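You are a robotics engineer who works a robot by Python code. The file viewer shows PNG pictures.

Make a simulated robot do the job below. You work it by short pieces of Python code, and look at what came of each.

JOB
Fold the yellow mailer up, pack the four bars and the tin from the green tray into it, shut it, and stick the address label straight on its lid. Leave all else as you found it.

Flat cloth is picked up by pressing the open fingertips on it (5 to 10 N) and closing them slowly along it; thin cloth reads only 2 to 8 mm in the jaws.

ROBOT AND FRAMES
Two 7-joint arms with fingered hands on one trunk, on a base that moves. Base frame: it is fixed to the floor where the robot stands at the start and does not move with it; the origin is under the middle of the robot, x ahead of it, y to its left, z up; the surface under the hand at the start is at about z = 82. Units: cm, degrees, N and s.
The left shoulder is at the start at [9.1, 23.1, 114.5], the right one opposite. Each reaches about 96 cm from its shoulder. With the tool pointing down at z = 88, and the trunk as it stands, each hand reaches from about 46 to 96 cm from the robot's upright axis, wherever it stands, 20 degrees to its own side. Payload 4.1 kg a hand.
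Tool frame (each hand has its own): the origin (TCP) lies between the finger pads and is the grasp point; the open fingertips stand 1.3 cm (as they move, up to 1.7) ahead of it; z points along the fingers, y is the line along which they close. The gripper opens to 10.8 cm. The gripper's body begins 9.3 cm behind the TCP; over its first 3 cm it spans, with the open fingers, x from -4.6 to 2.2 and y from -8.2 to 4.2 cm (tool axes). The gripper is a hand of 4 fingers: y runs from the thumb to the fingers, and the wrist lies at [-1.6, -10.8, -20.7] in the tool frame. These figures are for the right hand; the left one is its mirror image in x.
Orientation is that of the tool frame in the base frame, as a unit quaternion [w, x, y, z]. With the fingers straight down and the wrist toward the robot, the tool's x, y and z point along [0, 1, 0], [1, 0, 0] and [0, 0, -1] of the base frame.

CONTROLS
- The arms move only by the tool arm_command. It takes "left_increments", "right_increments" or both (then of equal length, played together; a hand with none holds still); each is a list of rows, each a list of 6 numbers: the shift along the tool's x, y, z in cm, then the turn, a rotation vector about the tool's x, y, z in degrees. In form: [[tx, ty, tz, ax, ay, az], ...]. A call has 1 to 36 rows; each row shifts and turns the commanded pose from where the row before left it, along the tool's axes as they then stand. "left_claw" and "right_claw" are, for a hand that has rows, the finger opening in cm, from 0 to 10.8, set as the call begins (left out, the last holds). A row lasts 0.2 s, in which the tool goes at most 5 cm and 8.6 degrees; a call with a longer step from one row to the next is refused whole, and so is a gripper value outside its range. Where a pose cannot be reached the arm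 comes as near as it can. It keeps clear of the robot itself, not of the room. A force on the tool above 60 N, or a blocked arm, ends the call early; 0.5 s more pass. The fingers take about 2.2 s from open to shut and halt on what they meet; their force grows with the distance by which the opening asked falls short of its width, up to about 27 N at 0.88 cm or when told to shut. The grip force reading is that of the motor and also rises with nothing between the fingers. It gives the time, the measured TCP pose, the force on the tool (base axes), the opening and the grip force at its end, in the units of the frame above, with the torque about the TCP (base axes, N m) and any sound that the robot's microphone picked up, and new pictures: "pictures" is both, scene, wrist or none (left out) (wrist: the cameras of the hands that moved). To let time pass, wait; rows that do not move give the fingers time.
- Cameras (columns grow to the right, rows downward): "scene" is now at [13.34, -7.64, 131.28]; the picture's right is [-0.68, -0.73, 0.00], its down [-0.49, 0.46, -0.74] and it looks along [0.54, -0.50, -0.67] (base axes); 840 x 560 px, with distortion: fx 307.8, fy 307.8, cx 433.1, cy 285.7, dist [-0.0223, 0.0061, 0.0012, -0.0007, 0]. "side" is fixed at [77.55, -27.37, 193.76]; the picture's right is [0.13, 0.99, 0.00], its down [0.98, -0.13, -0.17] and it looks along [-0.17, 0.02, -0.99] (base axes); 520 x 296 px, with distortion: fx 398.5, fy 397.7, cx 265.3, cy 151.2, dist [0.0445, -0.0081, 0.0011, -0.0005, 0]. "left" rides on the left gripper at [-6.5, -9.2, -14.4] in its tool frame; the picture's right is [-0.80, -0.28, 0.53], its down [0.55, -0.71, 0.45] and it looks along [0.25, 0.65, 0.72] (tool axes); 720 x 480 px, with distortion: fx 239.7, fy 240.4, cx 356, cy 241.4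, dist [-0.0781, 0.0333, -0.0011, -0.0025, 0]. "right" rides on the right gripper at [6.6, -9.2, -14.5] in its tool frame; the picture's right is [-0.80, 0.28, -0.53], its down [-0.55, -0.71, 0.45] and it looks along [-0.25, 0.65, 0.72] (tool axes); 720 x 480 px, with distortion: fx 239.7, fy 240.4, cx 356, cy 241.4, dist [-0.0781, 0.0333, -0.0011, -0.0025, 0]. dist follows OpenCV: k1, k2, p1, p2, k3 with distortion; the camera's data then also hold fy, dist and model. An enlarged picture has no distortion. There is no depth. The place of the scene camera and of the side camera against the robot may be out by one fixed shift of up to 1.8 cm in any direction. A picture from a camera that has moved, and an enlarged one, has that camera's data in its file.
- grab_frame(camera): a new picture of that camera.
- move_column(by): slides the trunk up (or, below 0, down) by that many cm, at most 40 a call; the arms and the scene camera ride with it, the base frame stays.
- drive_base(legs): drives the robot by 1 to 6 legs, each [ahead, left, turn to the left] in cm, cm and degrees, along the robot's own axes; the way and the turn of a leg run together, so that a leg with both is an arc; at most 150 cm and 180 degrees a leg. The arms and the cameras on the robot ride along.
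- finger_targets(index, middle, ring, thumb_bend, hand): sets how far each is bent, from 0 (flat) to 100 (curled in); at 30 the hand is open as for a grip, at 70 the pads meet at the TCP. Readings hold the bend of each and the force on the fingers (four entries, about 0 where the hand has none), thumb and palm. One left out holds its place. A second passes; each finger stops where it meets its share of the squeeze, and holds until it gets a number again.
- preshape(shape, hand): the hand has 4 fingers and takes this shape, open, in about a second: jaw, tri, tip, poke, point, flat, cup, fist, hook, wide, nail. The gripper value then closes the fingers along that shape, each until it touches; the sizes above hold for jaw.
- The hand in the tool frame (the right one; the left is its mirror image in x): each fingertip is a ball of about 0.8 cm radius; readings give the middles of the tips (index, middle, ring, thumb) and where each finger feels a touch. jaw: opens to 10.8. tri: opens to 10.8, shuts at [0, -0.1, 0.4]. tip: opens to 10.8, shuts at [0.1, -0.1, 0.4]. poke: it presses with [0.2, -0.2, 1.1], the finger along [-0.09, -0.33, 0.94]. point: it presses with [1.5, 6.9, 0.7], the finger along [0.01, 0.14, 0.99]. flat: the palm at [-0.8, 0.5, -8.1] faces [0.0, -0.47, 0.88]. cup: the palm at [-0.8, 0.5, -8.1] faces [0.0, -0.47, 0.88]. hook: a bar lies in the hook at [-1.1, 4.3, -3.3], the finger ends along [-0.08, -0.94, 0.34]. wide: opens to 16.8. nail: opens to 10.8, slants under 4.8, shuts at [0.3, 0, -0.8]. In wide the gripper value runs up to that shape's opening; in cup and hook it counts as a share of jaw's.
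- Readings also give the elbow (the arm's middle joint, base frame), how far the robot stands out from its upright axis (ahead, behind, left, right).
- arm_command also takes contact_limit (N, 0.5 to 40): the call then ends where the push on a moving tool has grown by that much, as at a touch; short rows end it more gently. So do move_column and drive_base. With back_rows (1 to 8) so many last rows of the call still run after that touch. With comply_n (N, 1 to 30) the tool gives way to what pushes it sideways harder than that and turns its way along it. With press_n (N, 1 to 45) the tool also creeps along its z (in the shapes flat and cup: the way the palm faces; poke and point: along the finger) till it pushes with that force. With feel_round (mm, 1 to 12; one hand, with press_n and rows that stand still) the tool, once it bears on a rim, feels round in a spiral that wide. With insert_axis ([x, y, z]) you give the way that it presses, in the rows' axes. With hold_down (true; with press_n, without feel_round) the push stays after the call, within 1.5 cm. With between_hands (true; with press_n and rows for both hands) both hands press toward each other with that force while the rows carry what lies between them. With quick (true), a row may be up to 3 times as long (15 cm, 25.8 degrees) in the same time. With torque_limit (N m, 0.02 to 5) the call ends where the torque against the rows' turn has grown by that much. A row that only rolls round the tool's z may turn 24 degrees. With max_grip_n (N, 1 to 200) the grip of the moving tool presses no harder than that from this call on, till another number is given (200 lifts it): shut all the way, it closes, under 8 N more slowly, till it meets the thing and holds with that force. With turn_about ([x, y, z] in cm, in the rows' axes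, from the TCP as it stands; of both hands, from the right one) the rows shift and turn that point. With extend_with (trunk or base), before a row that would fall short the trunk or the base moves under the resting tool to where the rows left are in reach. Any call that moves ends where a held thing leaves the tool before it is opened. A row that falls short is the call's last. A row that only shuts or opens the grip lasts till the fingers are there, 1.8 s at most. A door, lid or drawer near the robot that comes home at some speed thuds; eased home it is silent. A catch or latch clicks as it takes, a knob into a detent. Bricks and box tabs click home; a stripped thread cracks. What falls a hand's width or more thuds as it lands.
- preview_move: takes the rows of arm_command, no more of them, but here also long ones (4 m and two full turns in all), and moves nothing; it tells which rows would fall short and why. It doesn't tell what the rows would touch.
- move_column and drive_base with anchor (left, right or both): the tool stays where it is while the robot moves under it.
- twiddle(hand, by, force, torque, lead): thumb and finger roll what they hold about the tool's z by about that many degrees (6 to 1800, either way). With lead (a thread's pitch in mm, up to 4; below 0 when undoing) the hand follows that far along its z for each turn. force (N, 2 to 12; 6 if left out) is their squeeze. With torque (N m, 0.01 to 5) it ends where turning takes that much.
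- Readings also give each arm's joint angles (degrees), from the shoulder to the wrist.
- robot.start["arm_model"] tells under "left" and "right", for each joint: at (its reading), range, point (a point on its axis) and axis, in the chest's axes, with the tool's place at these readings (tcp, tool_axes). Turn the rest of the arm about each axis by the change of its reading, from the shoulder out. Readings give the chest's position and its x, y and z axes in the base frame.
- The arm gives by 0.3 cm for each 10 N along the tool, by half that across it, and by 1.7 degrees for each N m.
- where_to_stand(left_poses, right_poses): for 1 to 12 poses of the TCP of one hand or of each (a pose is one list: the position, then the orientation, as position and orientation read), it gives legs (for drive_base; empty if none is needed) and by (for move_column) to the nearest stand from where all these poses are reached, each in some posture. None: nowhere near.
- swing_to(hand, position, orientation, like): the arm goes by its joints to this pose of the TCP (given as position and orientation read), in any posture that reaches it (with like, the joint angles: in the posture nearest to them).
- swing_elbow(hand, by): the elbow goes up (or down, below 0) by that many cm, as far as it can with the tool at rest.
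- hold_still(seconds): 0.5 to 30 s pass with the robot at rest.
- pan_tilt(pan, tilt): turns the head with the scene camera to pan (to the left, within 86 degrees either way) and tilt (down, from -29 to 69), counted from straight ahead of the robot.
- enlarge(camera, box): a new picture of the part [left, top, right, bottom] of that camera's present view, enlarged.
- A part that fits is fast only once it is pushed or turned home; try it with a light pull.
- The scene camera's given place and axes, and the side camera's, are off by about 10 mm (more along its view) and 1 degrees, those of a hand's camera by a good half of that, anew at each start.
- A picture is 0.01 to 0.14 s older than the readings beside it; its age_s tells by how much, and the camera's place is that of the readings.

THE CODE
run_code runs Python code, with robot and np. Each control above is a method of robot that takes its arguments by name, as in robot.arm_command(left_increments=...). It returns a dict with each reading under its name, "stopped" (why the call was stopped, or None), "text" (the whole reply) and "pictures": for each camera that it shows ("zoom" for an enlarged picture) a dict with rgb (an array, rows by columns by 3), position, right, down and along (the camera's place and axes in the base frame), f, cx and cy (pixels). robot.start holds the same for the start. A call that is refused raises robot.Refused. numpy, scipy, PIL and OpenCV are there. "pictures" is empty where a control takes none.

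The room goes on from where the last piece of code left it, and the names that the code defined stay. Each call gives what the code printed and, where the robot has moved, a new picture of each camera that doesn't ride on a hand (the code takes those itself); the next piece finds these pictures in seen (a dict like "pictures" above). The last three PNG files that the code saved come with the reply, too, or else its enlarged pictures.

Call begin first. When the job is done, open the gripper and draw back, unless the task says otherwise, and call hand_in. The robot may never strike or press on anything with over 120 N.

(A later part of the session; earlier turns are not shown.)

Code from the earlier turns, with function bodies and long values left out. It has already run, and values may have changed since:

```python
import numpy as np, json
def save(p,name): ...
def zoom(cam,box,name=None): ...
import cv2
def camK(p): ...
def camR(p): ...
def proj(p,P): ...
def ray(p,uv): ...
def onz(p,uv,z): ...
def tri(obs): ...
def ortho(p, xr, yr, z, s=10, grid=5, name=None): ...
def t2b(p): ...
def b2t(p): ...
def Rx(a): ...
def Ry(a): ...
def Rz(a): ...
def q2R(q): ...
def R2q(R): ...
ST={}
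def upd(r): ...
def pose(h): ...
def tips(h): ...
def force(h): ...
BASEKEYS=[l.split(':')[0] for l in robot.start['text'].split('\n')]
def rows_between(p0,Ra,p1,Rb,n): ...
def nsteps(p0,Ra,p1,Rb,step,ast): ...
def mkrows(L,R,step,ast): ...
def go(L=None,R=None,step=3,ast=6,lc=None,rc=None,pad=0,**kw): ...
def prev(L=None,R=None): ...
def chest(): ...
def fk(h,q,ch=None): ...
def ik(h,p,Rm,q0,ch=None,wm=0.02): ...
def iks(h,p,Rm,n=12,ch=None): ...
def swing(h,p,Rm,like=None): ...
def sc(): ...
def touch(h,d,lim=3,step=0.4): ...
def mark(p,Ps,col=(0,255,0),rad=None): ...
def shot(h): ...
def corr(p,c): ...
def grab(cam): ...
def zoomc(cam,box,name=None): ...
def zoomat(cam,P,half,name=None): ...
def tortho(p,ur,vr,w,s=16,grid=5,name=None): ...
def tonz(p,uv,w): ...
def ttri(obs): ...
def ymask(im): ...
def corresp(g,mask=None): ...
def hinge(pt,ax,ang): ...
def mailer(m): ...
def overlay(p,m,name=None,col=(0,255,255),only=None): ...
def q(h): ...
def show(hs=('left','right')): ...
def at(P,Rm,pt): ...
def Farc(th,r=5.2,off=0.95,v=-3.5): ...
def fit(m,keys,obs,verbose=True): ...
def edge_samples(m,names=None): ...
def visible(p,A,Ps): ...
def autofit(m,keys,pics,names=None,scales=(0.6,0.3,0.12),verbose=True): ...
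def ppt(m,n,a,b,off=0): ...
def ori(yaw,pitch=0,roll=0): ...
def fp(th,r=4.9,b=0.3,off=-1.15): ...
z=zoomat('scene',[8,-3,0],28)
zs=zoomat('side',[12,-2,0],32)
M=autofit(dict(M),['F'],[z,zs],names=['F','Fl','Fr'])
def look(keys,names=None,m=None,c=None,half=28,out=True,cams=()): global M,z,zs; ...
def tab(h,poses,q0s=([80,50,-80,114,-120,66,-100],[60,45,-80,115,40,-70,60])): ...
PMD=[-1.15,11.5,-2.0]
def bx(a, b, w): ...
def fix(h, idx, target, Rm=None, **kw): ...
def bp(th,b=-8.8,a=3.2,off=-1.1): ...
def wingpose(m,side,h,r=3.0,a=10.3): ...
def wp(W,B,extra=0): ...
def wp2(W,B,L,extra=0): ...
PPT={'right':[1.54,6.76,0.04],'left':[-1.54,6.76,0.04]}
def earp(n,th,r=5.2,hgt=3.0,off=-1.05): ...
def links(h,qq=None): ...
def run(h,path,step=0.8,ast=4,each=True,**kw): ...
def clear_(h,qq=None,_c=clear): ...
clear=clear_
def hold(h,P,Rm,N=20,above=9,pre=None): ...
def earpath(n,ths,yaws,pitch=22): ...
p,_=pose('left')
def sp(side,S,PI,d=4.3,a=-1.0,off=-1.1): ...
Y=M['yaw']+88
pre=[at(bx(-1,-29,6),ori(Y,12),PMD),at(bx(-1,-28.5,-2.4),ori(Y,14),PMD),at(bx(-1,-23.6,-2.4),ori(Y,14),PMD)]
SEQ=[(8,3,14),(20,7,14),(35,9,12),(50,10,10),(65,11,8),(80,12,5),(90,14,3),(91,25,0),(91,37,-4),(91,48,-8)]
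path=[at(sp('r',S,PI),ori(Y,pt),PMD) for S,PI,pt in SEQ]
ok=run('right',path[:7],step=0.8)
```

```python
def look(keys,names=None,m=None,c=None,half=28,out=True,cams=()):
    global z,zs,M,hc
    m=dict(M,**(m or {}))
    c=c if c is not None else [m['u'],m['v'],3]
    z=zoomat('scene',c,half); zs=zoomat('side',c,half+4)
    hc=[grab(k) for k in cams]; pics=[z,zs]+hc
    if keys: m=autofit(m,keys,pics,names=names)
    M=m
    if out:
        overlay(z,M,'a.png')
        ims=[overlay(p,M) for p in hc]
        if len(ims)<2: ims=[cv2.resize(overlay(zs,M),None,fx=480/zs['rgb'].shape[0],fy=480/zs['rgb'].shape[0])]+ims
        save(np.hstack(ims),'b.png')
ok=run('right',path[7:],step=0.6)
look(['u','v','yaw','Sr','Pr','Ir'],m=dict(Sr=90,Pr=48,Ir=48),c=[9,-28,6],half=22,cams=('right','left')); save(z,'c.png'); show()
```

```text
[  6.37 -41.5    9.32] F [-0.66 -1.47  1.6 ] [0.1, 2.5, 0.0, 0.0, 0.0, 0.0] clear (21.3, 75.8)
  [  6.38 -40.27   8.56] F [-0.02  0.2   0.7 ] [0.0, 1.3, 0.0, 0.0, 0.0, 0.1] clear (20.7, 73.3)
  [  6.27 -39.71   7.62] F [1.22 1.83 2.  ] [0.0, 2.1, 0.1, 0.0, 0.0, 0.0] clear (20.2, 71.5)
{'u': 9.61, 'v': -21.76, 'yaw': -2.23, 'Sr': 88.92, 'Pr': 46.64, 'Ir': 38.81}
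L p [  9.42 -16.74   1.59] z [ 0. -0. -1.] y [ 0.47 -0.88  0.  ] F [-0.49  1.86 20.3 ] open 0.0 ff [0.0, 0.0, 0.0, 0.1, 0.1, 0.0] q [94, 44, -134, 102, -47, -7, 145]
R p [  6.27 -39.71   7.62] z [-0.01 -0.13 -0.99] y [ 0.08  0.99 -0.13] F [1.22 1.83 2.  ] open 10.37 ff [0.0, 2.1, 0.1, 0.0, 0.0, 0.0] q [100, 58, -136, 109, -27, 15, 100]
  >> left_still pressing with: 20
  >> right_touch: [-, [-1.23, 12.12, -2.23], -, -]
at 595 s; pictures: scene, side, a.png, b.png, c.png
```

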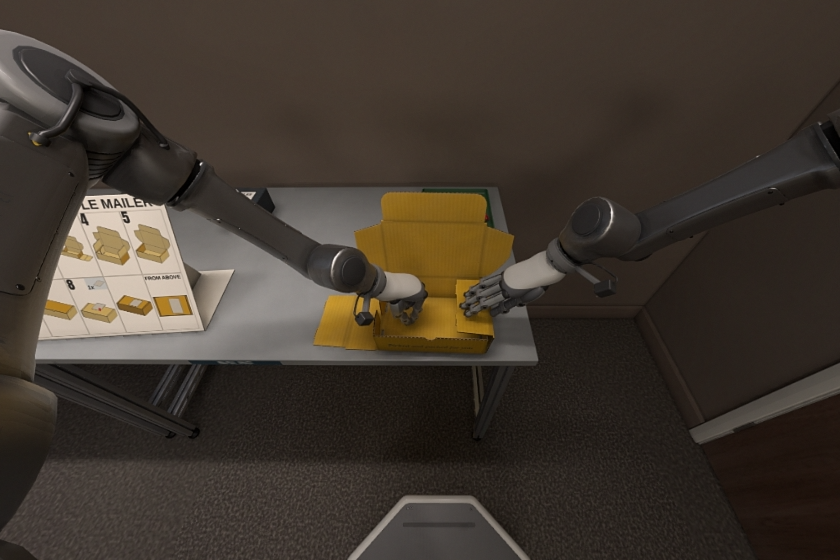

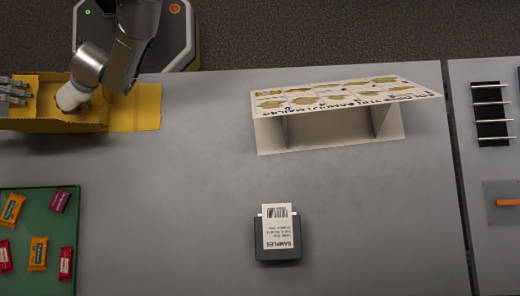

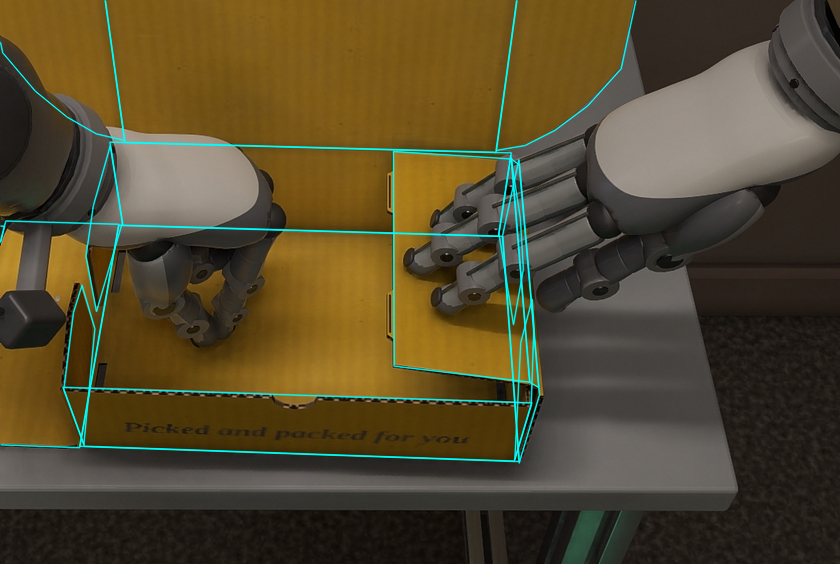

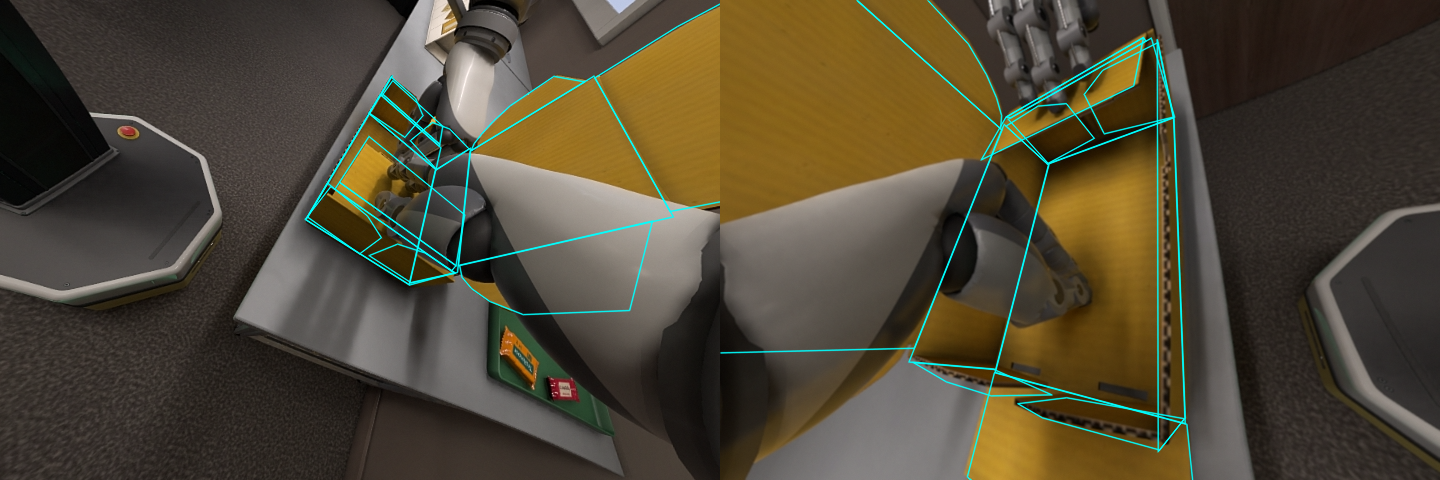

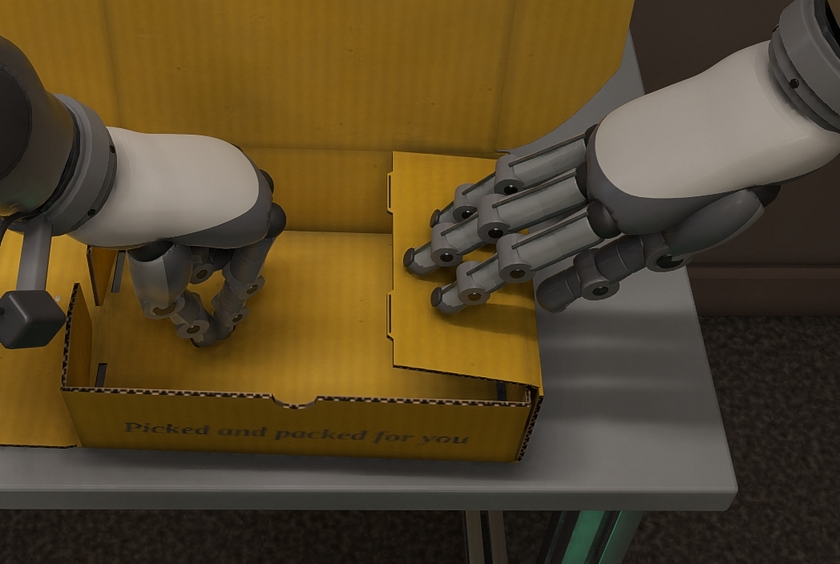

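```python
back=[at(sp('r',S,PI),ori(Y,pt),PMD) for S,PI,pt in[(86,38,-4),(76,30,0),(66,25,3),(55,18,5),(45,12,5)]]
run('right',back,step=1.0,each=False)
p,_=pose('right'); go(R=(p+[0,-4,5],ori(Y,5)))
upd(robot.preshape(shape='jaw',hand='right')); print(ST['right_fingertips'])
look(['u','v','yaw','Sr','Pr','Ir'],m=dict(Sr=56,Pr=24,Ir=22),c=[9,-30,6],half=22,cams=('right','left')); show()
```

```text
[[0.91, 6.35, 0.33], [-1.02, 6.59, 0.41], [-2.79, 6.61, -0.11], [-0.7, -5.57, 0.39]]
{'u': 9.61, 'v': -21.61, 'yaw': -2.41, 'Sr': 62.47, 'Pr': 23.29, 'Ir': 19.55}
L p [  9.46 -16.81   1.43] z [ 0.  0. -1.] y [ 0.47 -0.88  0.  ] F [-1.1  2.  20.5] open 0.0 ff [0.0, 0.0, 0.1, 0.1, 0.0, 0.0] q [94, 44, -134, 102, -47, -7, 145]
R p [  6.01 -56.23  11.47] z [ 0.    0.09 -1.  ] y [0.07 0.99 0.09] F [ 0.19  0.12 -0.8 ] open 10.37 ff [0.0, 0.0, 0.1, 0.1, 0.0, 0.0] q [82, 86, -119, 102, -21, 41, 73]
  >> left_still pressing with: 20
at 604 s; pictures: scene, side, a.png, b.png
```

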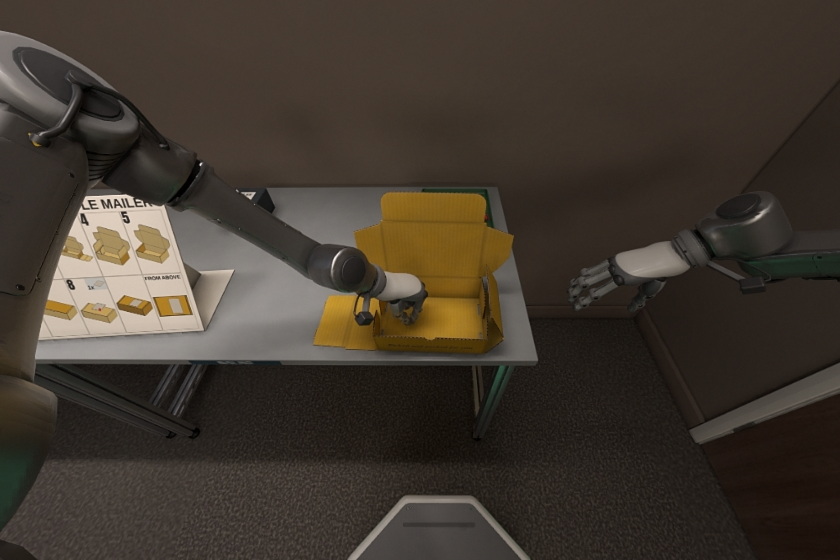

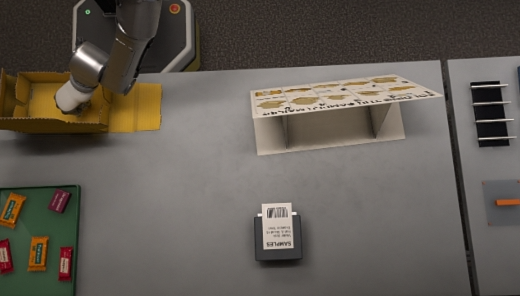

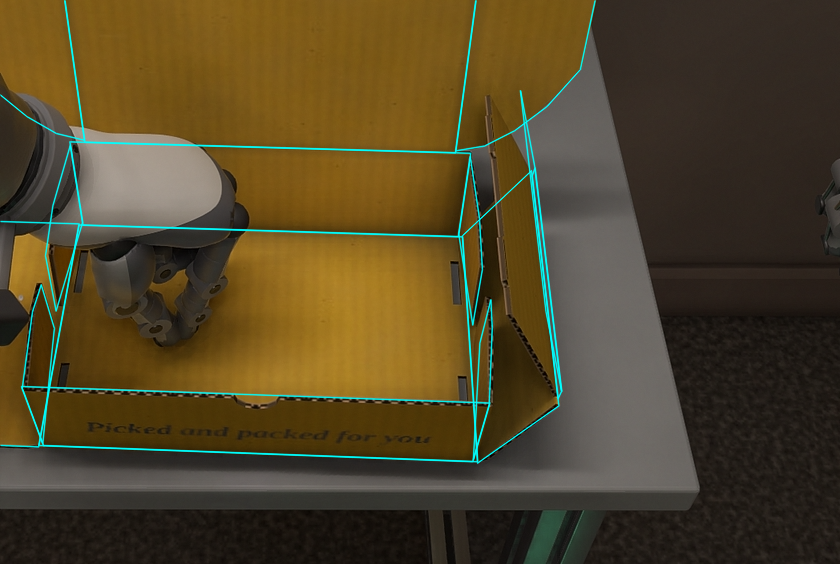

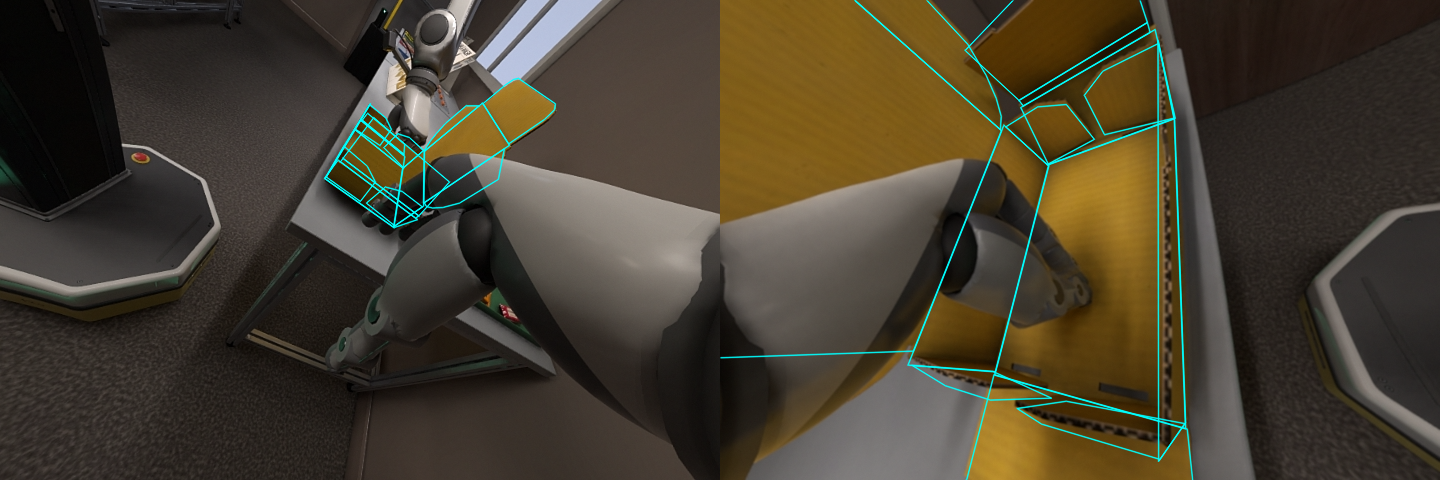

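```python
M=fit(dict(M,Pr=27,Ir=27),['Sr','Pr','Ir'],[(z,'Ir',1,(510,316)),(z,'Ir',2,(487,96)),(z,'Sr',1,(558,404))])
def jawpose(side,Fp,o,pitch,a=-0.5):
    s=1 if side=='l' else -1; Rm=ori(M['yaw']-s*90,pitch)
    return at(Fp,Rm,[s*1.0,0.75+o/2,0.35])
def pinchstep(side,PI,d,Tw,Tb=12.6,a=-0.5):
    s=1 if side=='l' else -1
    Fp=sp(side,90,PI,d=d,a=a,off=-1.0); Tp=bx(a,s*Tb,Tw)
    dv=Fp-Tp; o=np.linalg.norm(dv)-1.5; pitch=np.degrees(np.arcsin(dv[2]/np.linalg.norm(dv)))
    return jawpose(side,Fp,o,pitch),float(o),pitch
STEPS=[(47,5.0,5.0,13.3),(52,5.0,4.7,12.8),(58,4.9,4.5,12.6),(64,4.8,4.2,12.6),(69,4.7,4.0,12.6),(73,4.6,3.7,12.6),(77,4.5,3.5,12.6),(81,4.4,3.3,12.6),(85,4.3,3.1,12.6)]
for st in STEPS: w,o,pt=pinchstep('r',*st); print(st,w[0],round(o,2),round(pt,1))
A_=[jawpose('r',sp('r',S,PI,d=5,a=-0.5,off=o_),8,20) for S,PI,o_ in[(60,26,-3.5),(62,27,-1.2),(75,28,-1.2),(87,32,-1.2),(90,40,-1.15)]]
print(prev(R=A_+[pinchstep('r',*st)[0] for st in STEPS]))
go(R=A_[0],rc=8,step=2,max_grip_n=8)
ok=run('right',A_[1:],step=0.7)
def pstep(side,st):
    h='left' if side=='l' else 'right'
    w,o,pt=pinchstep(side,*st); kw={'L':w,'lc':o} if side=='l' else {'R':w,'rc':o}
    r=go(**kw,step=0.5,ast=4); print(st,'open',ST[h+'_opening'],'F',force(h),ST[h+'_finger forces'],[l for l in r['text'].split('\n') if 'sound' in l or 'stopped' in l or 'reach' in l or 'hear' in l])
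    return r
for st in STEPS[:3]: pstep('r',st)
look(['u','v','yaw'],m=dict(Sr=90,Pr=58,Ir=58),c=[9,-30,6],half=18,cams=('right','left')); save(z,'c.png'); show()
```

```text
{'Sr': 62.87, 'Pr': 51.51, 'Ir': 2.03} maxres 0.06
(47, 5.0, 5.0, 13.3) [  7.7  -31.32   6.93] 6.5 23.8
(52, 5.0, 4.7, 12.8) [  7.71 -31.01   6.32] 5.87 20.6
(58, 4.9, 4.5, 12.6) [  7.71 -30.99   5.7 ] 5.21 14.9
(64, 4.8, 4.2, 12.6) [  7.71 -31.16   5.06] 4.67 9.7
(69, 4.7, 4.0, 12.6) [  7.7  -31.38   4.61] 4.12 5.4
(73, 4.6, 3.7, 12.6) [  7.69 -31.6    4.22] 3.63 3.9
(77, 4.5, 3.5, 12.6) [  7.68 -31.85   3.93] 3.11 1.9
(81, 4.4, 3.3, 12.6) [  7.67 -32.11   3.67] 2.55 0.5
(85, 4.3, 3.1, 12.6) [  7.65 -32.4    3.45] 1.98 -0.0
every row is in reach
right fingertips at the last pose, as now bent (base frame): [[34.4, -81.5, 85.0], [36.3, -81.5, 84.9], [38.1, -81.7, 85.4], [34.3, -93.4, 84.9]]
  [  7.54 -39.64  10.75] F [ 0.11 -0.09 -0.7 ] [0.0, 0.0, 0.0, 0.0, 0.0, 0.0] clear (20.3, 78.4)
  [  7.32 -36.85  10.8 ] F [-0.32 -0.84  0.6 ] [0.5, 0.0, 0.0, 0.0, 0.0, 0.0] clear (19.5, 75.8)
  [  7.64 -33.94   9.94] F [-0.84  0.32  0.4 ] [0.1, 0.5, 0.0, 0.0, 0.0, 0.1] clear (17.9, 72.9)
  [  7.7 -32.6   8.3] F [ 0.21 -0.08  1.1 ] [0.1, 1.1, 0.0, 0.0, 0.0, 0.1] clear (15.9, 71.4)
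(47, 5.0, 5.0, 13.3) open 6.35 F [-0.15  0.49  0.6 ] [0.0, 1.5, 0.0, 0.0, 0.0, 0.0] []
(52, 5.0, 4.7, 12.8) open 5.84 F [-0.77 -0.38  2.3 ] [0.1, 1.6, 0.0, 0.1, 0.0, 0.0] []
(58, 4.9, 4.5, 12.6) open 4.84 F [ 0.13 -0.29  1.6 ] [0.8, 1.1, 0.0, 0.0, 2.3, 0.0] []
{'u': 9.62, 'v': -21.79, 'yaw': -2.31}
L p [  9.46 -16.81   1.43] z [-0. -0. -1.] y [ 0.47 -0.88  0.  ] F [-0.74  3.34 20.7 ] open 0.0 ff [0.0, 0.1, 0.0, 0.1, 0.0, 0.0] q [94, 44, -134, 102, -47, -7, 145]
R p [  7.74 -31.03   5.76] z [ 0.01  0.25 -0.97] y [0.05 0.97 0.25] F [ 0.13 -0.29  1.6 ] open 4.84 ff [0.8, 1.1, 0.0, 0.0, 2.3, 0.0] q [75, 58, -111, 106, -8, 15, 71]
  >> left_still pressing with: 20
  >> right_touch: [[0.85, 2.74, 1.01], [-1.07, 3.29, 1.26], -, [-0.33, -2.48, 0.45]]
at 616 s; pictures: scene, side, a.png, b.png, c.png
```

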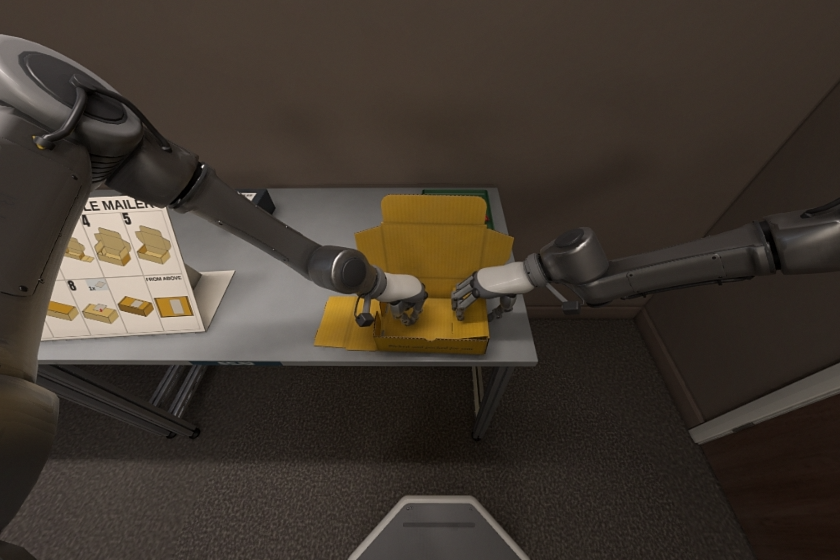

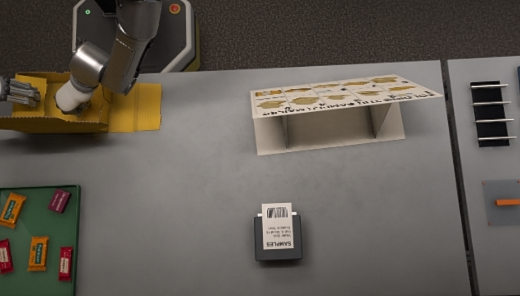

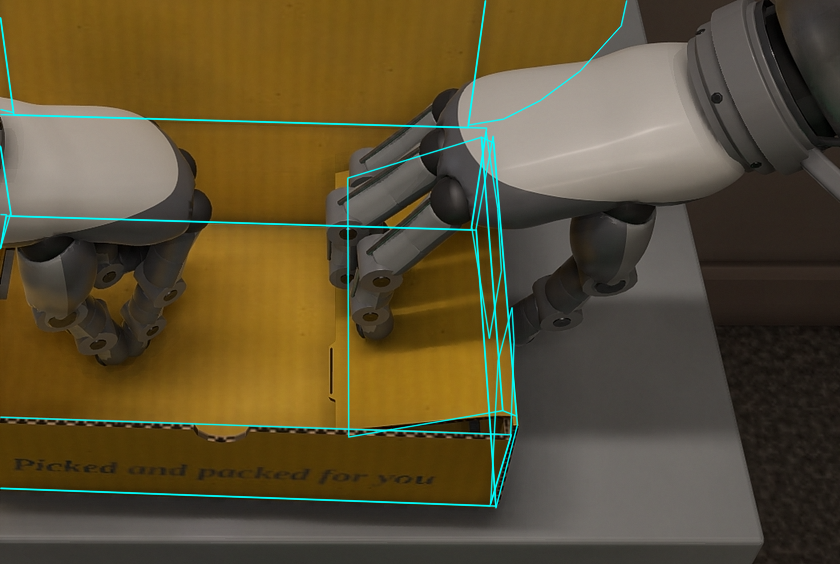

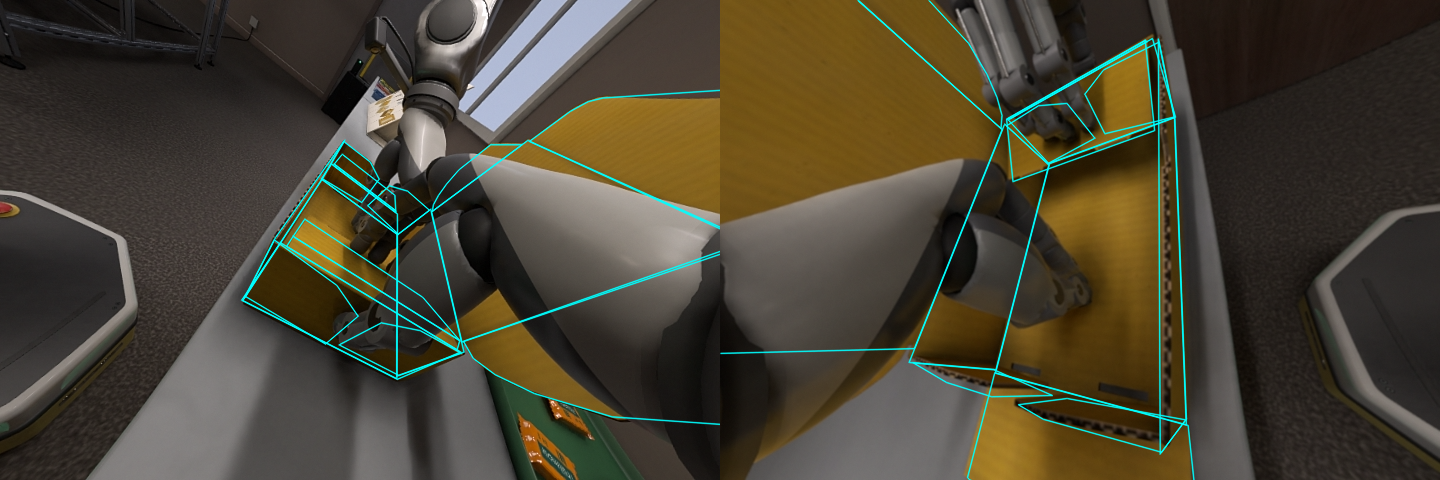

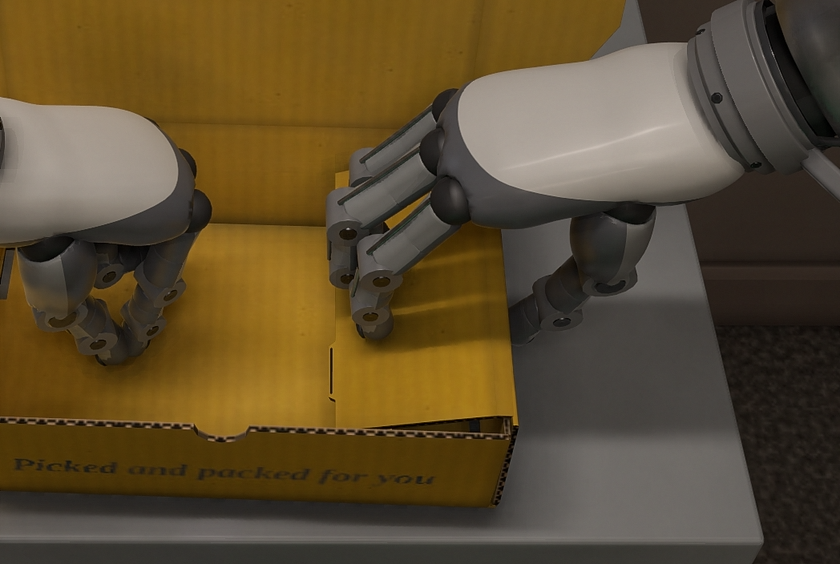

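```python
for st in STEPS[3:]: r=pstep('r',st)
look(['u','v','yaw'],m=dict(Sr=90,Pr=90,Ir=78),c=[9,-30,4],half=16,cams=('right','left')); save(z,'c.png'); show(); print(tips('right'))
```

```text
(64, 4.8, 4.2, 12.6) open 4.41 F [0.1  0.01 2.8 ] [1.4, 1.0, 0.4, 0.0, 0.1, 0.0] []
(69, 4.7, 4.0, 12.6) open 3.79 F [1.11 0.92 3.2 ] [1.8, 0.8, 0.6, 0.0, 2.6, 0.0] []
(73, 4.6, 3.7, 12.6) open 3.69 F [0.55 0.56 2.5 ] [2.3, 0.0, 0.8, 0.0, 1.7, 0.0] []
(77, 4.5, 3.5, 12.6) open 3.33 F [ 0.14 -0.39  2.4 ] [2.3, 0.1, 0.7, 0.0, 2.5, 0.0] []
(81, 4.4, 3.3, 12.6) open 2.62 F [-0.05 -0.51  3.3 ] [2.8, 0.1, 0.1, 0.0, 3.4, 0.2] []
(85, 4.3, 3.1, 12.6) open 2.36 F [-0.56  0.55  4.8 ] [5.5, 1.3, 0.4, 0.1, 4.9, 0.0] []
{'u': 9.68, 'v': -21.8, 'yaw': -2.23}
L p [  9.45 -16.8    1.43] z [ 0. -0. -1.] y [ 0.47 -0.88  0.  ] F [ 0.44  0.65 19.3 ] open 0.0 ff [0.0, 0.0, 0.0, 0.0, 0.1, 0.0] q [94, 44, -134, 102, -47, -8, 145]
R p [  7.73 -32.47   3.53] z [ 0.  0. -1.] y [0.04 1.   0.  ] F [-0.56  0.55  4.8 ] open 2.36 ff [5.5, 1.3, 0.4, 0.1, 4.9, 0.0] q [90, 51, -128, 105, -9, 10, 80]
  >> left_still pressing with: 20
  >> right_touch: [[0.75, 1.42, 0.57], [-1.01, 1.42, 0.61], [-2.74, 1.34, 0.32], [-0.01, -1.05, 0.29]]
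[[  6.97 -30.53   3.11]
 [  8.87 -30.5    3.13]
 [ 10.66 -30.7    3.5 ]
 [  7.62 -34.04   3.34]]
at 621 s; pictures: scene, side, a.png, b.png, c.png
```

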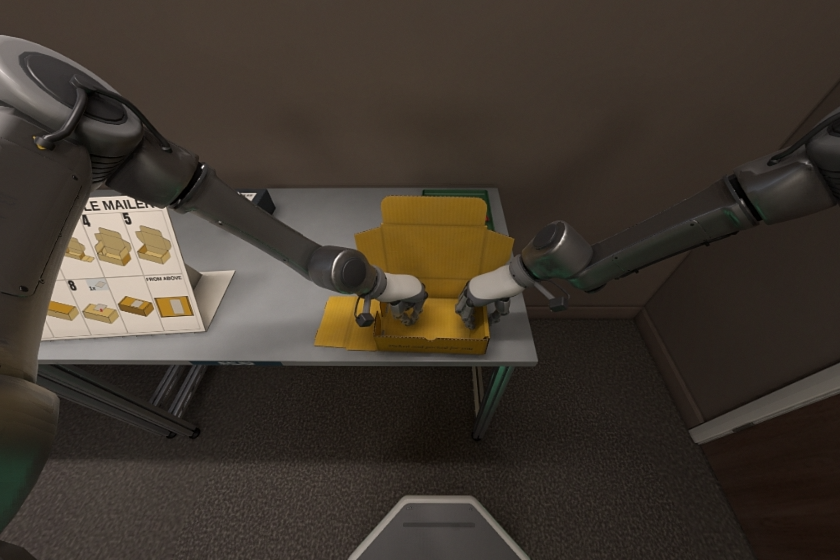

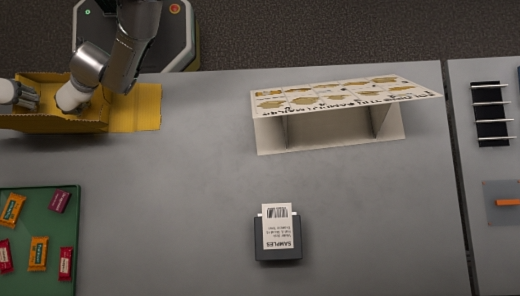

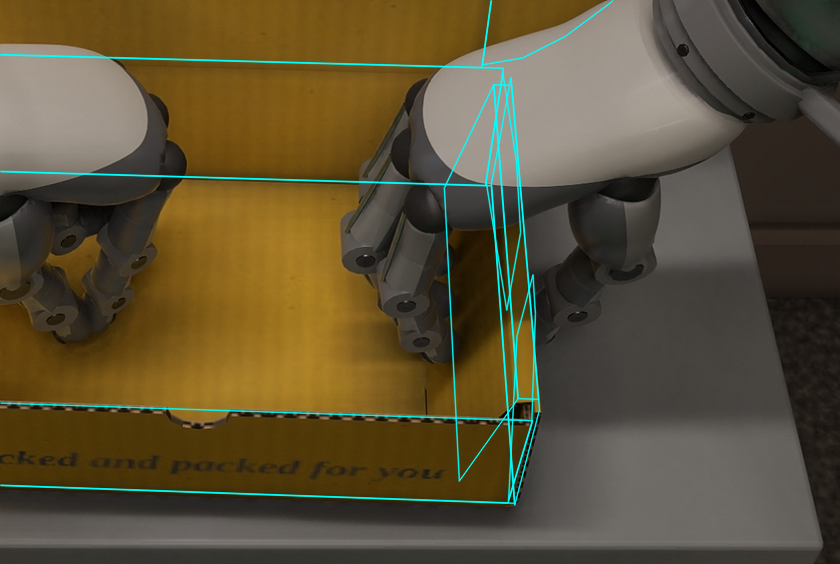

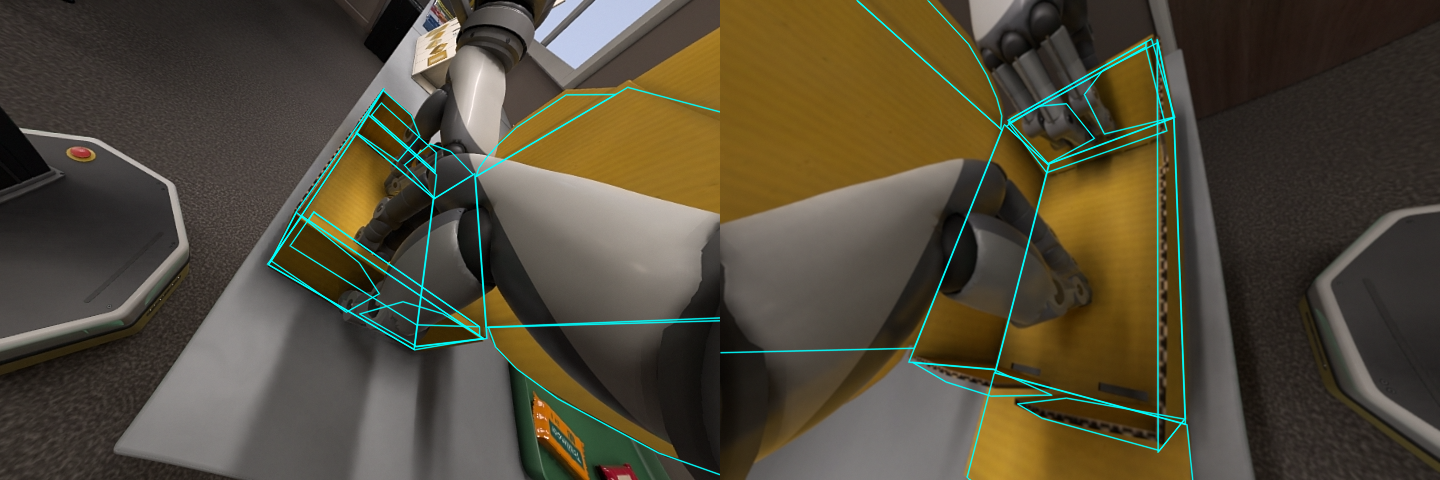

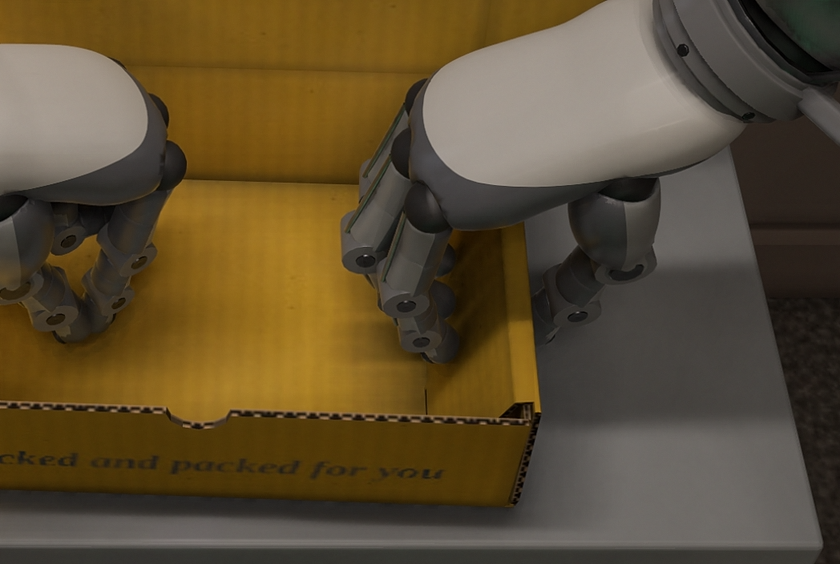

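```python
def snd(r): return [l for l in r['text'].split('\n') if l.split(':')[0] not in BASEKEYS and not any(k in l for k in('joints allow','_touch','mean force','still pressing'))]
def squeeze(side,o,N,b,w=3.3,a=-0.5):
    s=1 if side=='l' else -1; h='left' if side=='l' else 'right'
    Rm=ori(M['yaw']-s*90,0); wv=at(bx(a,s*b,w),Rm,[s*1.0,0,0.35])
    kw={'L':wv,'lc':o} if side=='l' else {'R':wv,'rc':o}
    r=go(**kw,step=0.2,pad=3,max_grip_n=N); print(o,'open',ST[h+'_opening'],'F',force(h),ST[h+'_finger forces'],snd(r))
squeeze('r',1.5,14,10.85,3.2)
squeeze('r',1.0,18,11.1,3.2)
squeeze('r',0,22,11.25,3.2)
look(['u','v','yaw'],m=dict(Sr=90,Pr=90,Ir=90),c=[9,-30,4],half=16,cams=('right','left')); save(z,'c.png'); show(); print(tips('right'))
```

```text
1.5 open 2.36 F [0.17 3.33 4.9 ] [8.4, 3.0, 1.9, 0.1, 9.3, 0.0] []
1.0 open 2.24 F [-0.18  7.82  4.8 ] [10.9, 4.6, 3.0, 0.1, 11.2, 0.0] []
0 open 2.22 F [ 0.52 12.92  4.  ] [15.0, 7.0, 4.1, 0.0, 12.8, 0.0] []
{'u': 9.69, 'v': -22.18, 'yaw': -2.17}
L p [  9.51 -16.9    1.52] z [ 0.   -0.01 -1.  ] y [ 0.47 -0.88  0.01] F [ 0.13 -3.3  18.  ] open 0.0 ff [0.0, 0.0, 0.1, 0.0, 0.0, 0.0] q [94, 44, -134, 102, -47, -8, 145]
R p [  7.76 -32.81   3.59] z [-0. -0. -1.] y [ 0.04  1.   -0.  ] F [ 0.52 12.92  4.  ] open 2.22 ff [15.0, 7.0, 4.1, 0.0, 12.8, 0.0] q [90, 51, -128, 105, -9, 11, 80]
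  >> left_mean force: [-0.87, -3.54, 19.17]
  >> left_still pressing with: 20
  >> right_mean force: [1.4, 12.92, 3.76]
  >> right_touch: [[0.95, 1.5, 0.44], [-0.95, 1.43, 0.68], [-2.66, 1.38, 0.2], [0.09, -0.7, 0.21]]
[[  6.93 -30.88   3.19]
 [  8.64 -30.81   3.29]
 [ 10.53 -30.99   3.55]
 [  7.69 -34.1    3.44]]
at 626 s; pictures: scene, side, a.png, b.png, c.png
```

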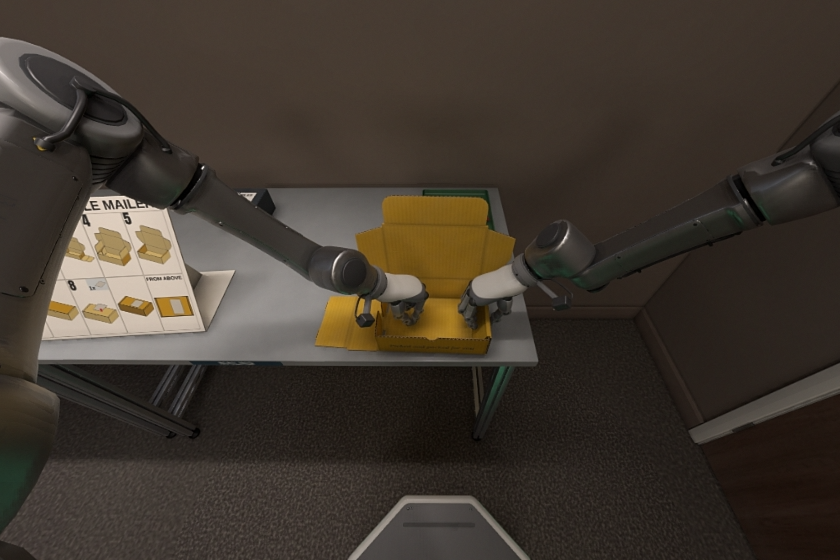

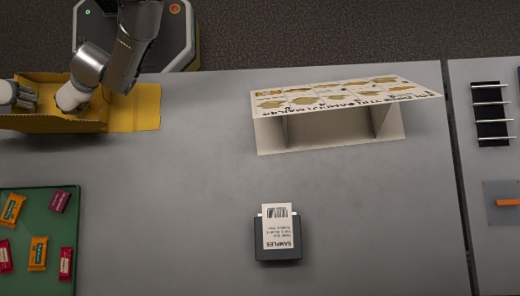

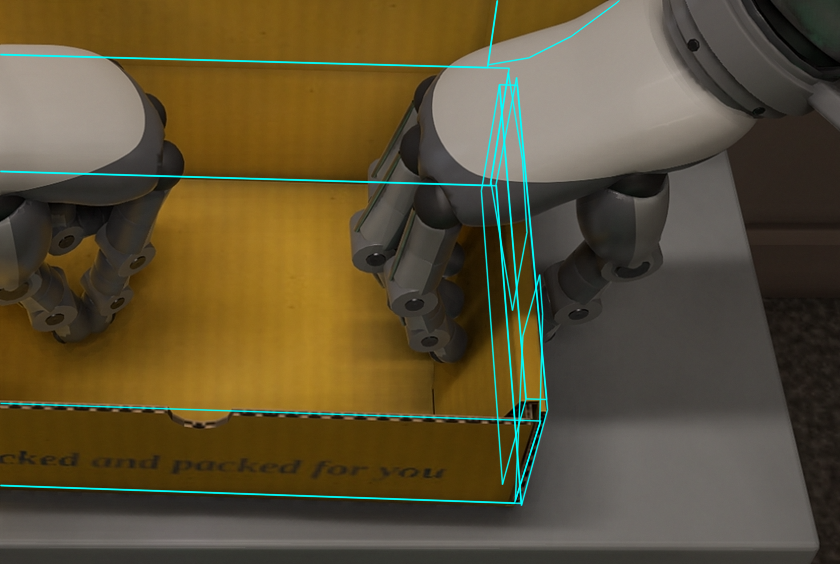

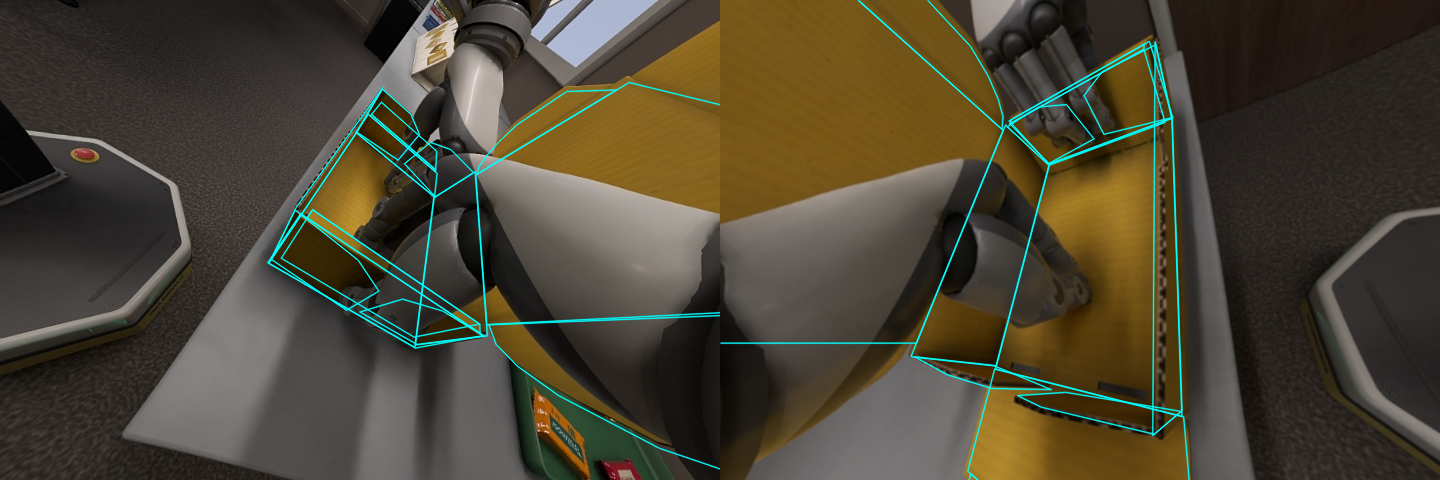

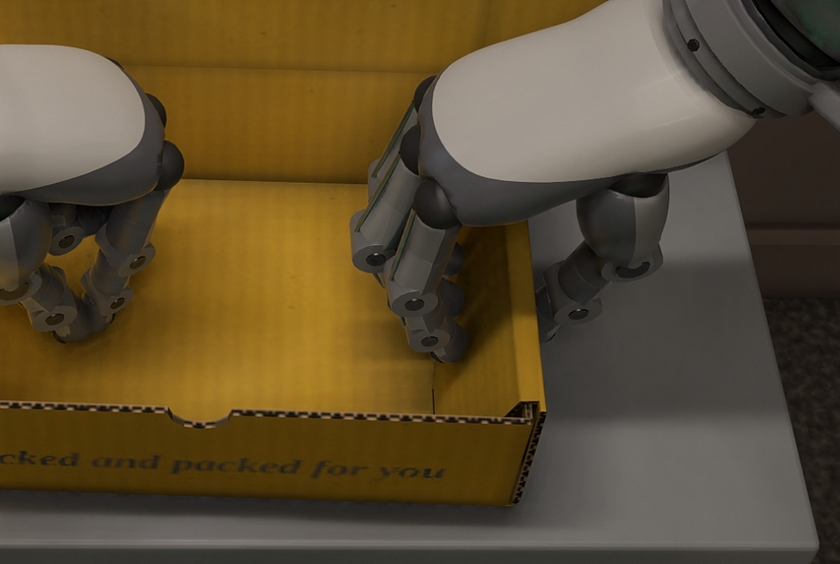

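```python
p,Rm=pose('right'); go(R=(p+[0,0.15,0.05],None),step=0.1,pad=3,max_grip_n=10); show()
zl=zoomat('left',bx(-2,-9.5,1),7,'a.png')
zr=zoomat('right',bx(-6.5,-11,6),5,'b.png')
z=zoomat('scene',bx(-3,-10,3),8,'c.png')
```

```text
L p [  9.51 -16.91   1.52] z [ 0.   -0.01 -1.  ] y [ 0.47 -0.88  0.01] F [-0.29 -3.14 19.3 ] open 0.0 ff [0.1, 0.0, 0.0, 0.0, 0.0, 0.0] q [94, 44, -134, 102, -47, -8, 145]
R p [  7.78 -32.82   3.62] z [-0.01 -0.   -1.  ] y [ 0.03  1.   -0.  ] F [-2.9   9.96  4.8 ] open 2.23 ff [7.8, 3.7, 2.4, 0.1, 4.1, 0.0] q [90, 51, -129, 105, -9, 11, 80]
  >> left_mean force: [-0.52, -3.01, 19.18]
  >> left_still pressing with: 20
  >> right_mean force: [-1.25, 9.96, 4.39]
  >> right_touch: [[0.94, 1.49, 0.64], [-0.87, 1.53, 0.5], [-2.71, 1.37, 0.17], [-0.04, -0.59, 0.25]]
at 627 s; pictures: scene, side, a.png, b.png, c.png
```

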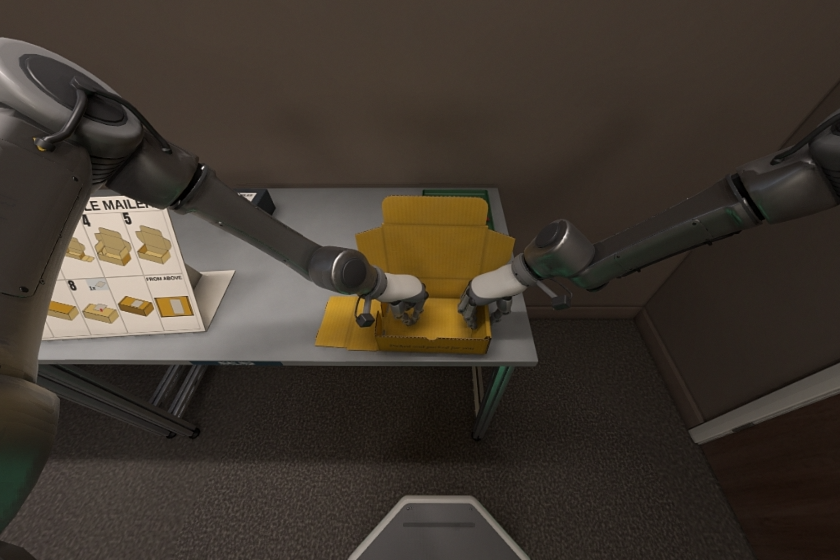

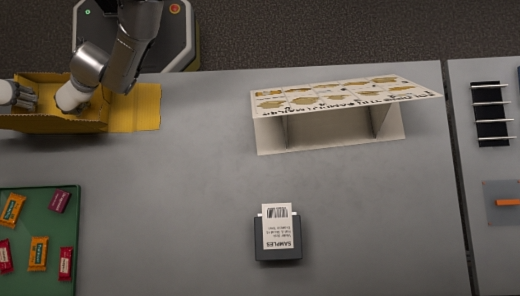

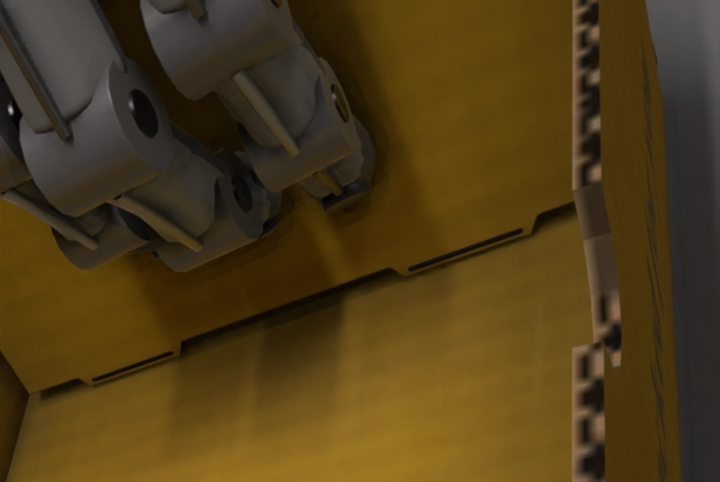

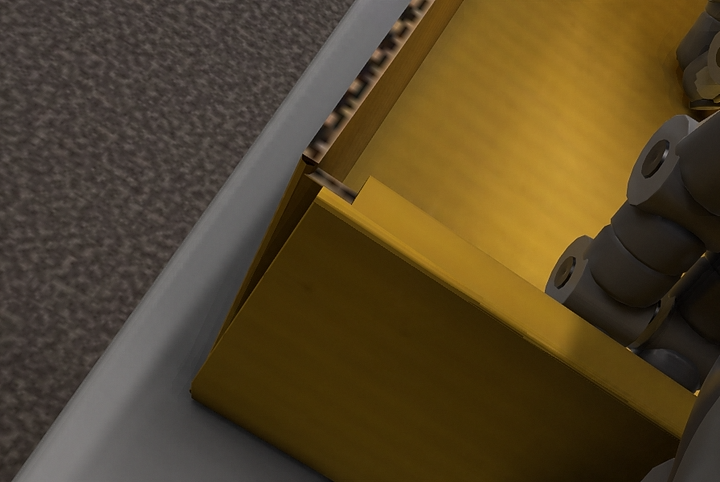

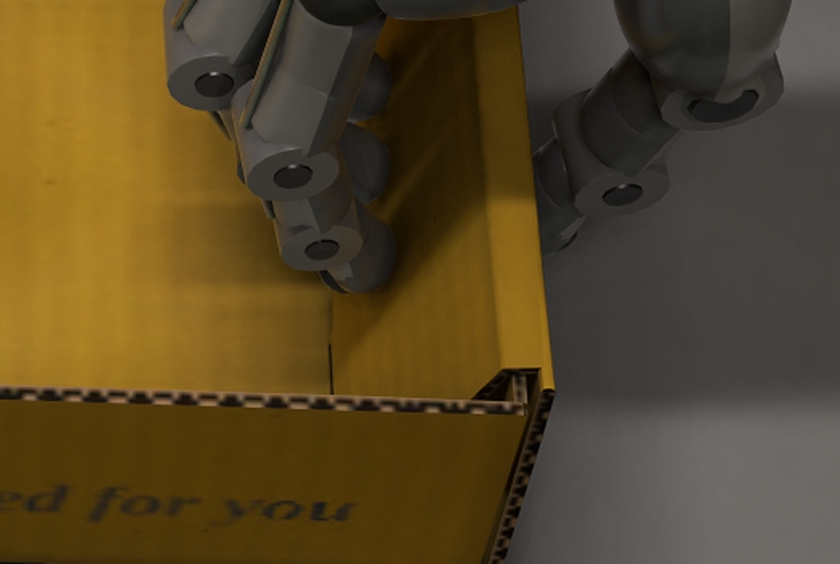

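```python
look(['u','v','yaw'],c=[9,-25,4],half=24,out=False,names=['base','Sl','Il','F','L','T','Wl','Wr'])
def rock(side,o,N,b,w,pitch,a=-0.5,pad=1,step=0.2,ast=3):
    s=1 if side=='l' else -1; h='left' if side=='l' else 'right'
    Rm=ori(M['yaw']-s*90,pitch); wv=at(bx(a,s*b,w),Rm,[s*1.0,0,0.35])
    kw={'L':wv} if side=='l' else {'R':wv}
    if o is not None: kw['lc' if side=='l' else 'rc']=o
    r=go(**kw,step=step,ast=ast,pad=pad,max_grip_n=N); print(o,pitch,'open',ST[h+'_opening'],'F',force(h),ST[h+'_finger forces'],snd(r))
rock('r',3.2,8,10.2,3.2,0)
rock('r',3.6,8,10.0,2.0,-8,step=0.3)
rock('r',0,27,10.35,2.0,-8,pad=3)
rock('r',None,27,10.55,2.15,2)
rock('r',None,27,10.8,2.3,12)
print(tips('right'))
zl=zoomat('left',bx(-2,-9.5,1),7,'a.png')
z=zoomat('scene',bx(-3,-10,3),10,'c.png')
```

```text
{'u': 9.75, 'v': -21.91, 'yaw': -2.0}
3.2 0 open 3.3 F [-0.31  0.07  0.  ] [0.2, 0.4, 0.2, 0.0, 0.3, 0.0] []
3.6 -8 open 3.5 F [-0.25  0.48  0.  ] [0.2, 0.5, 0.0, 0.0, 0.3, 0.1] []
0 -8 open 2.13 F [  1.04 -10.45   0.5 ] [7.6, 2.2, 0.6, 0.0, 21.2, 0.0] []
None 2 open 1.5 F [  0.35 -12.53  -2.8 ] [7.2, 2.0, 0.7, 0.0, 22.2, 0.0] []
None 12 open 1.01 F [-1.83 -6.82 -5.5 ] [8.8, 4.4, 3.1, 0.1, 22.9, 0.0] []
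[[  6.94 -31.59   2.52]
 [  8.9  -31.69   2.56]
 [ 10.67 -31.68   2.93]
 [  7.73 -33.6    2.24]]
at 635 s; pictures: scene, side, a.png, c.png
```

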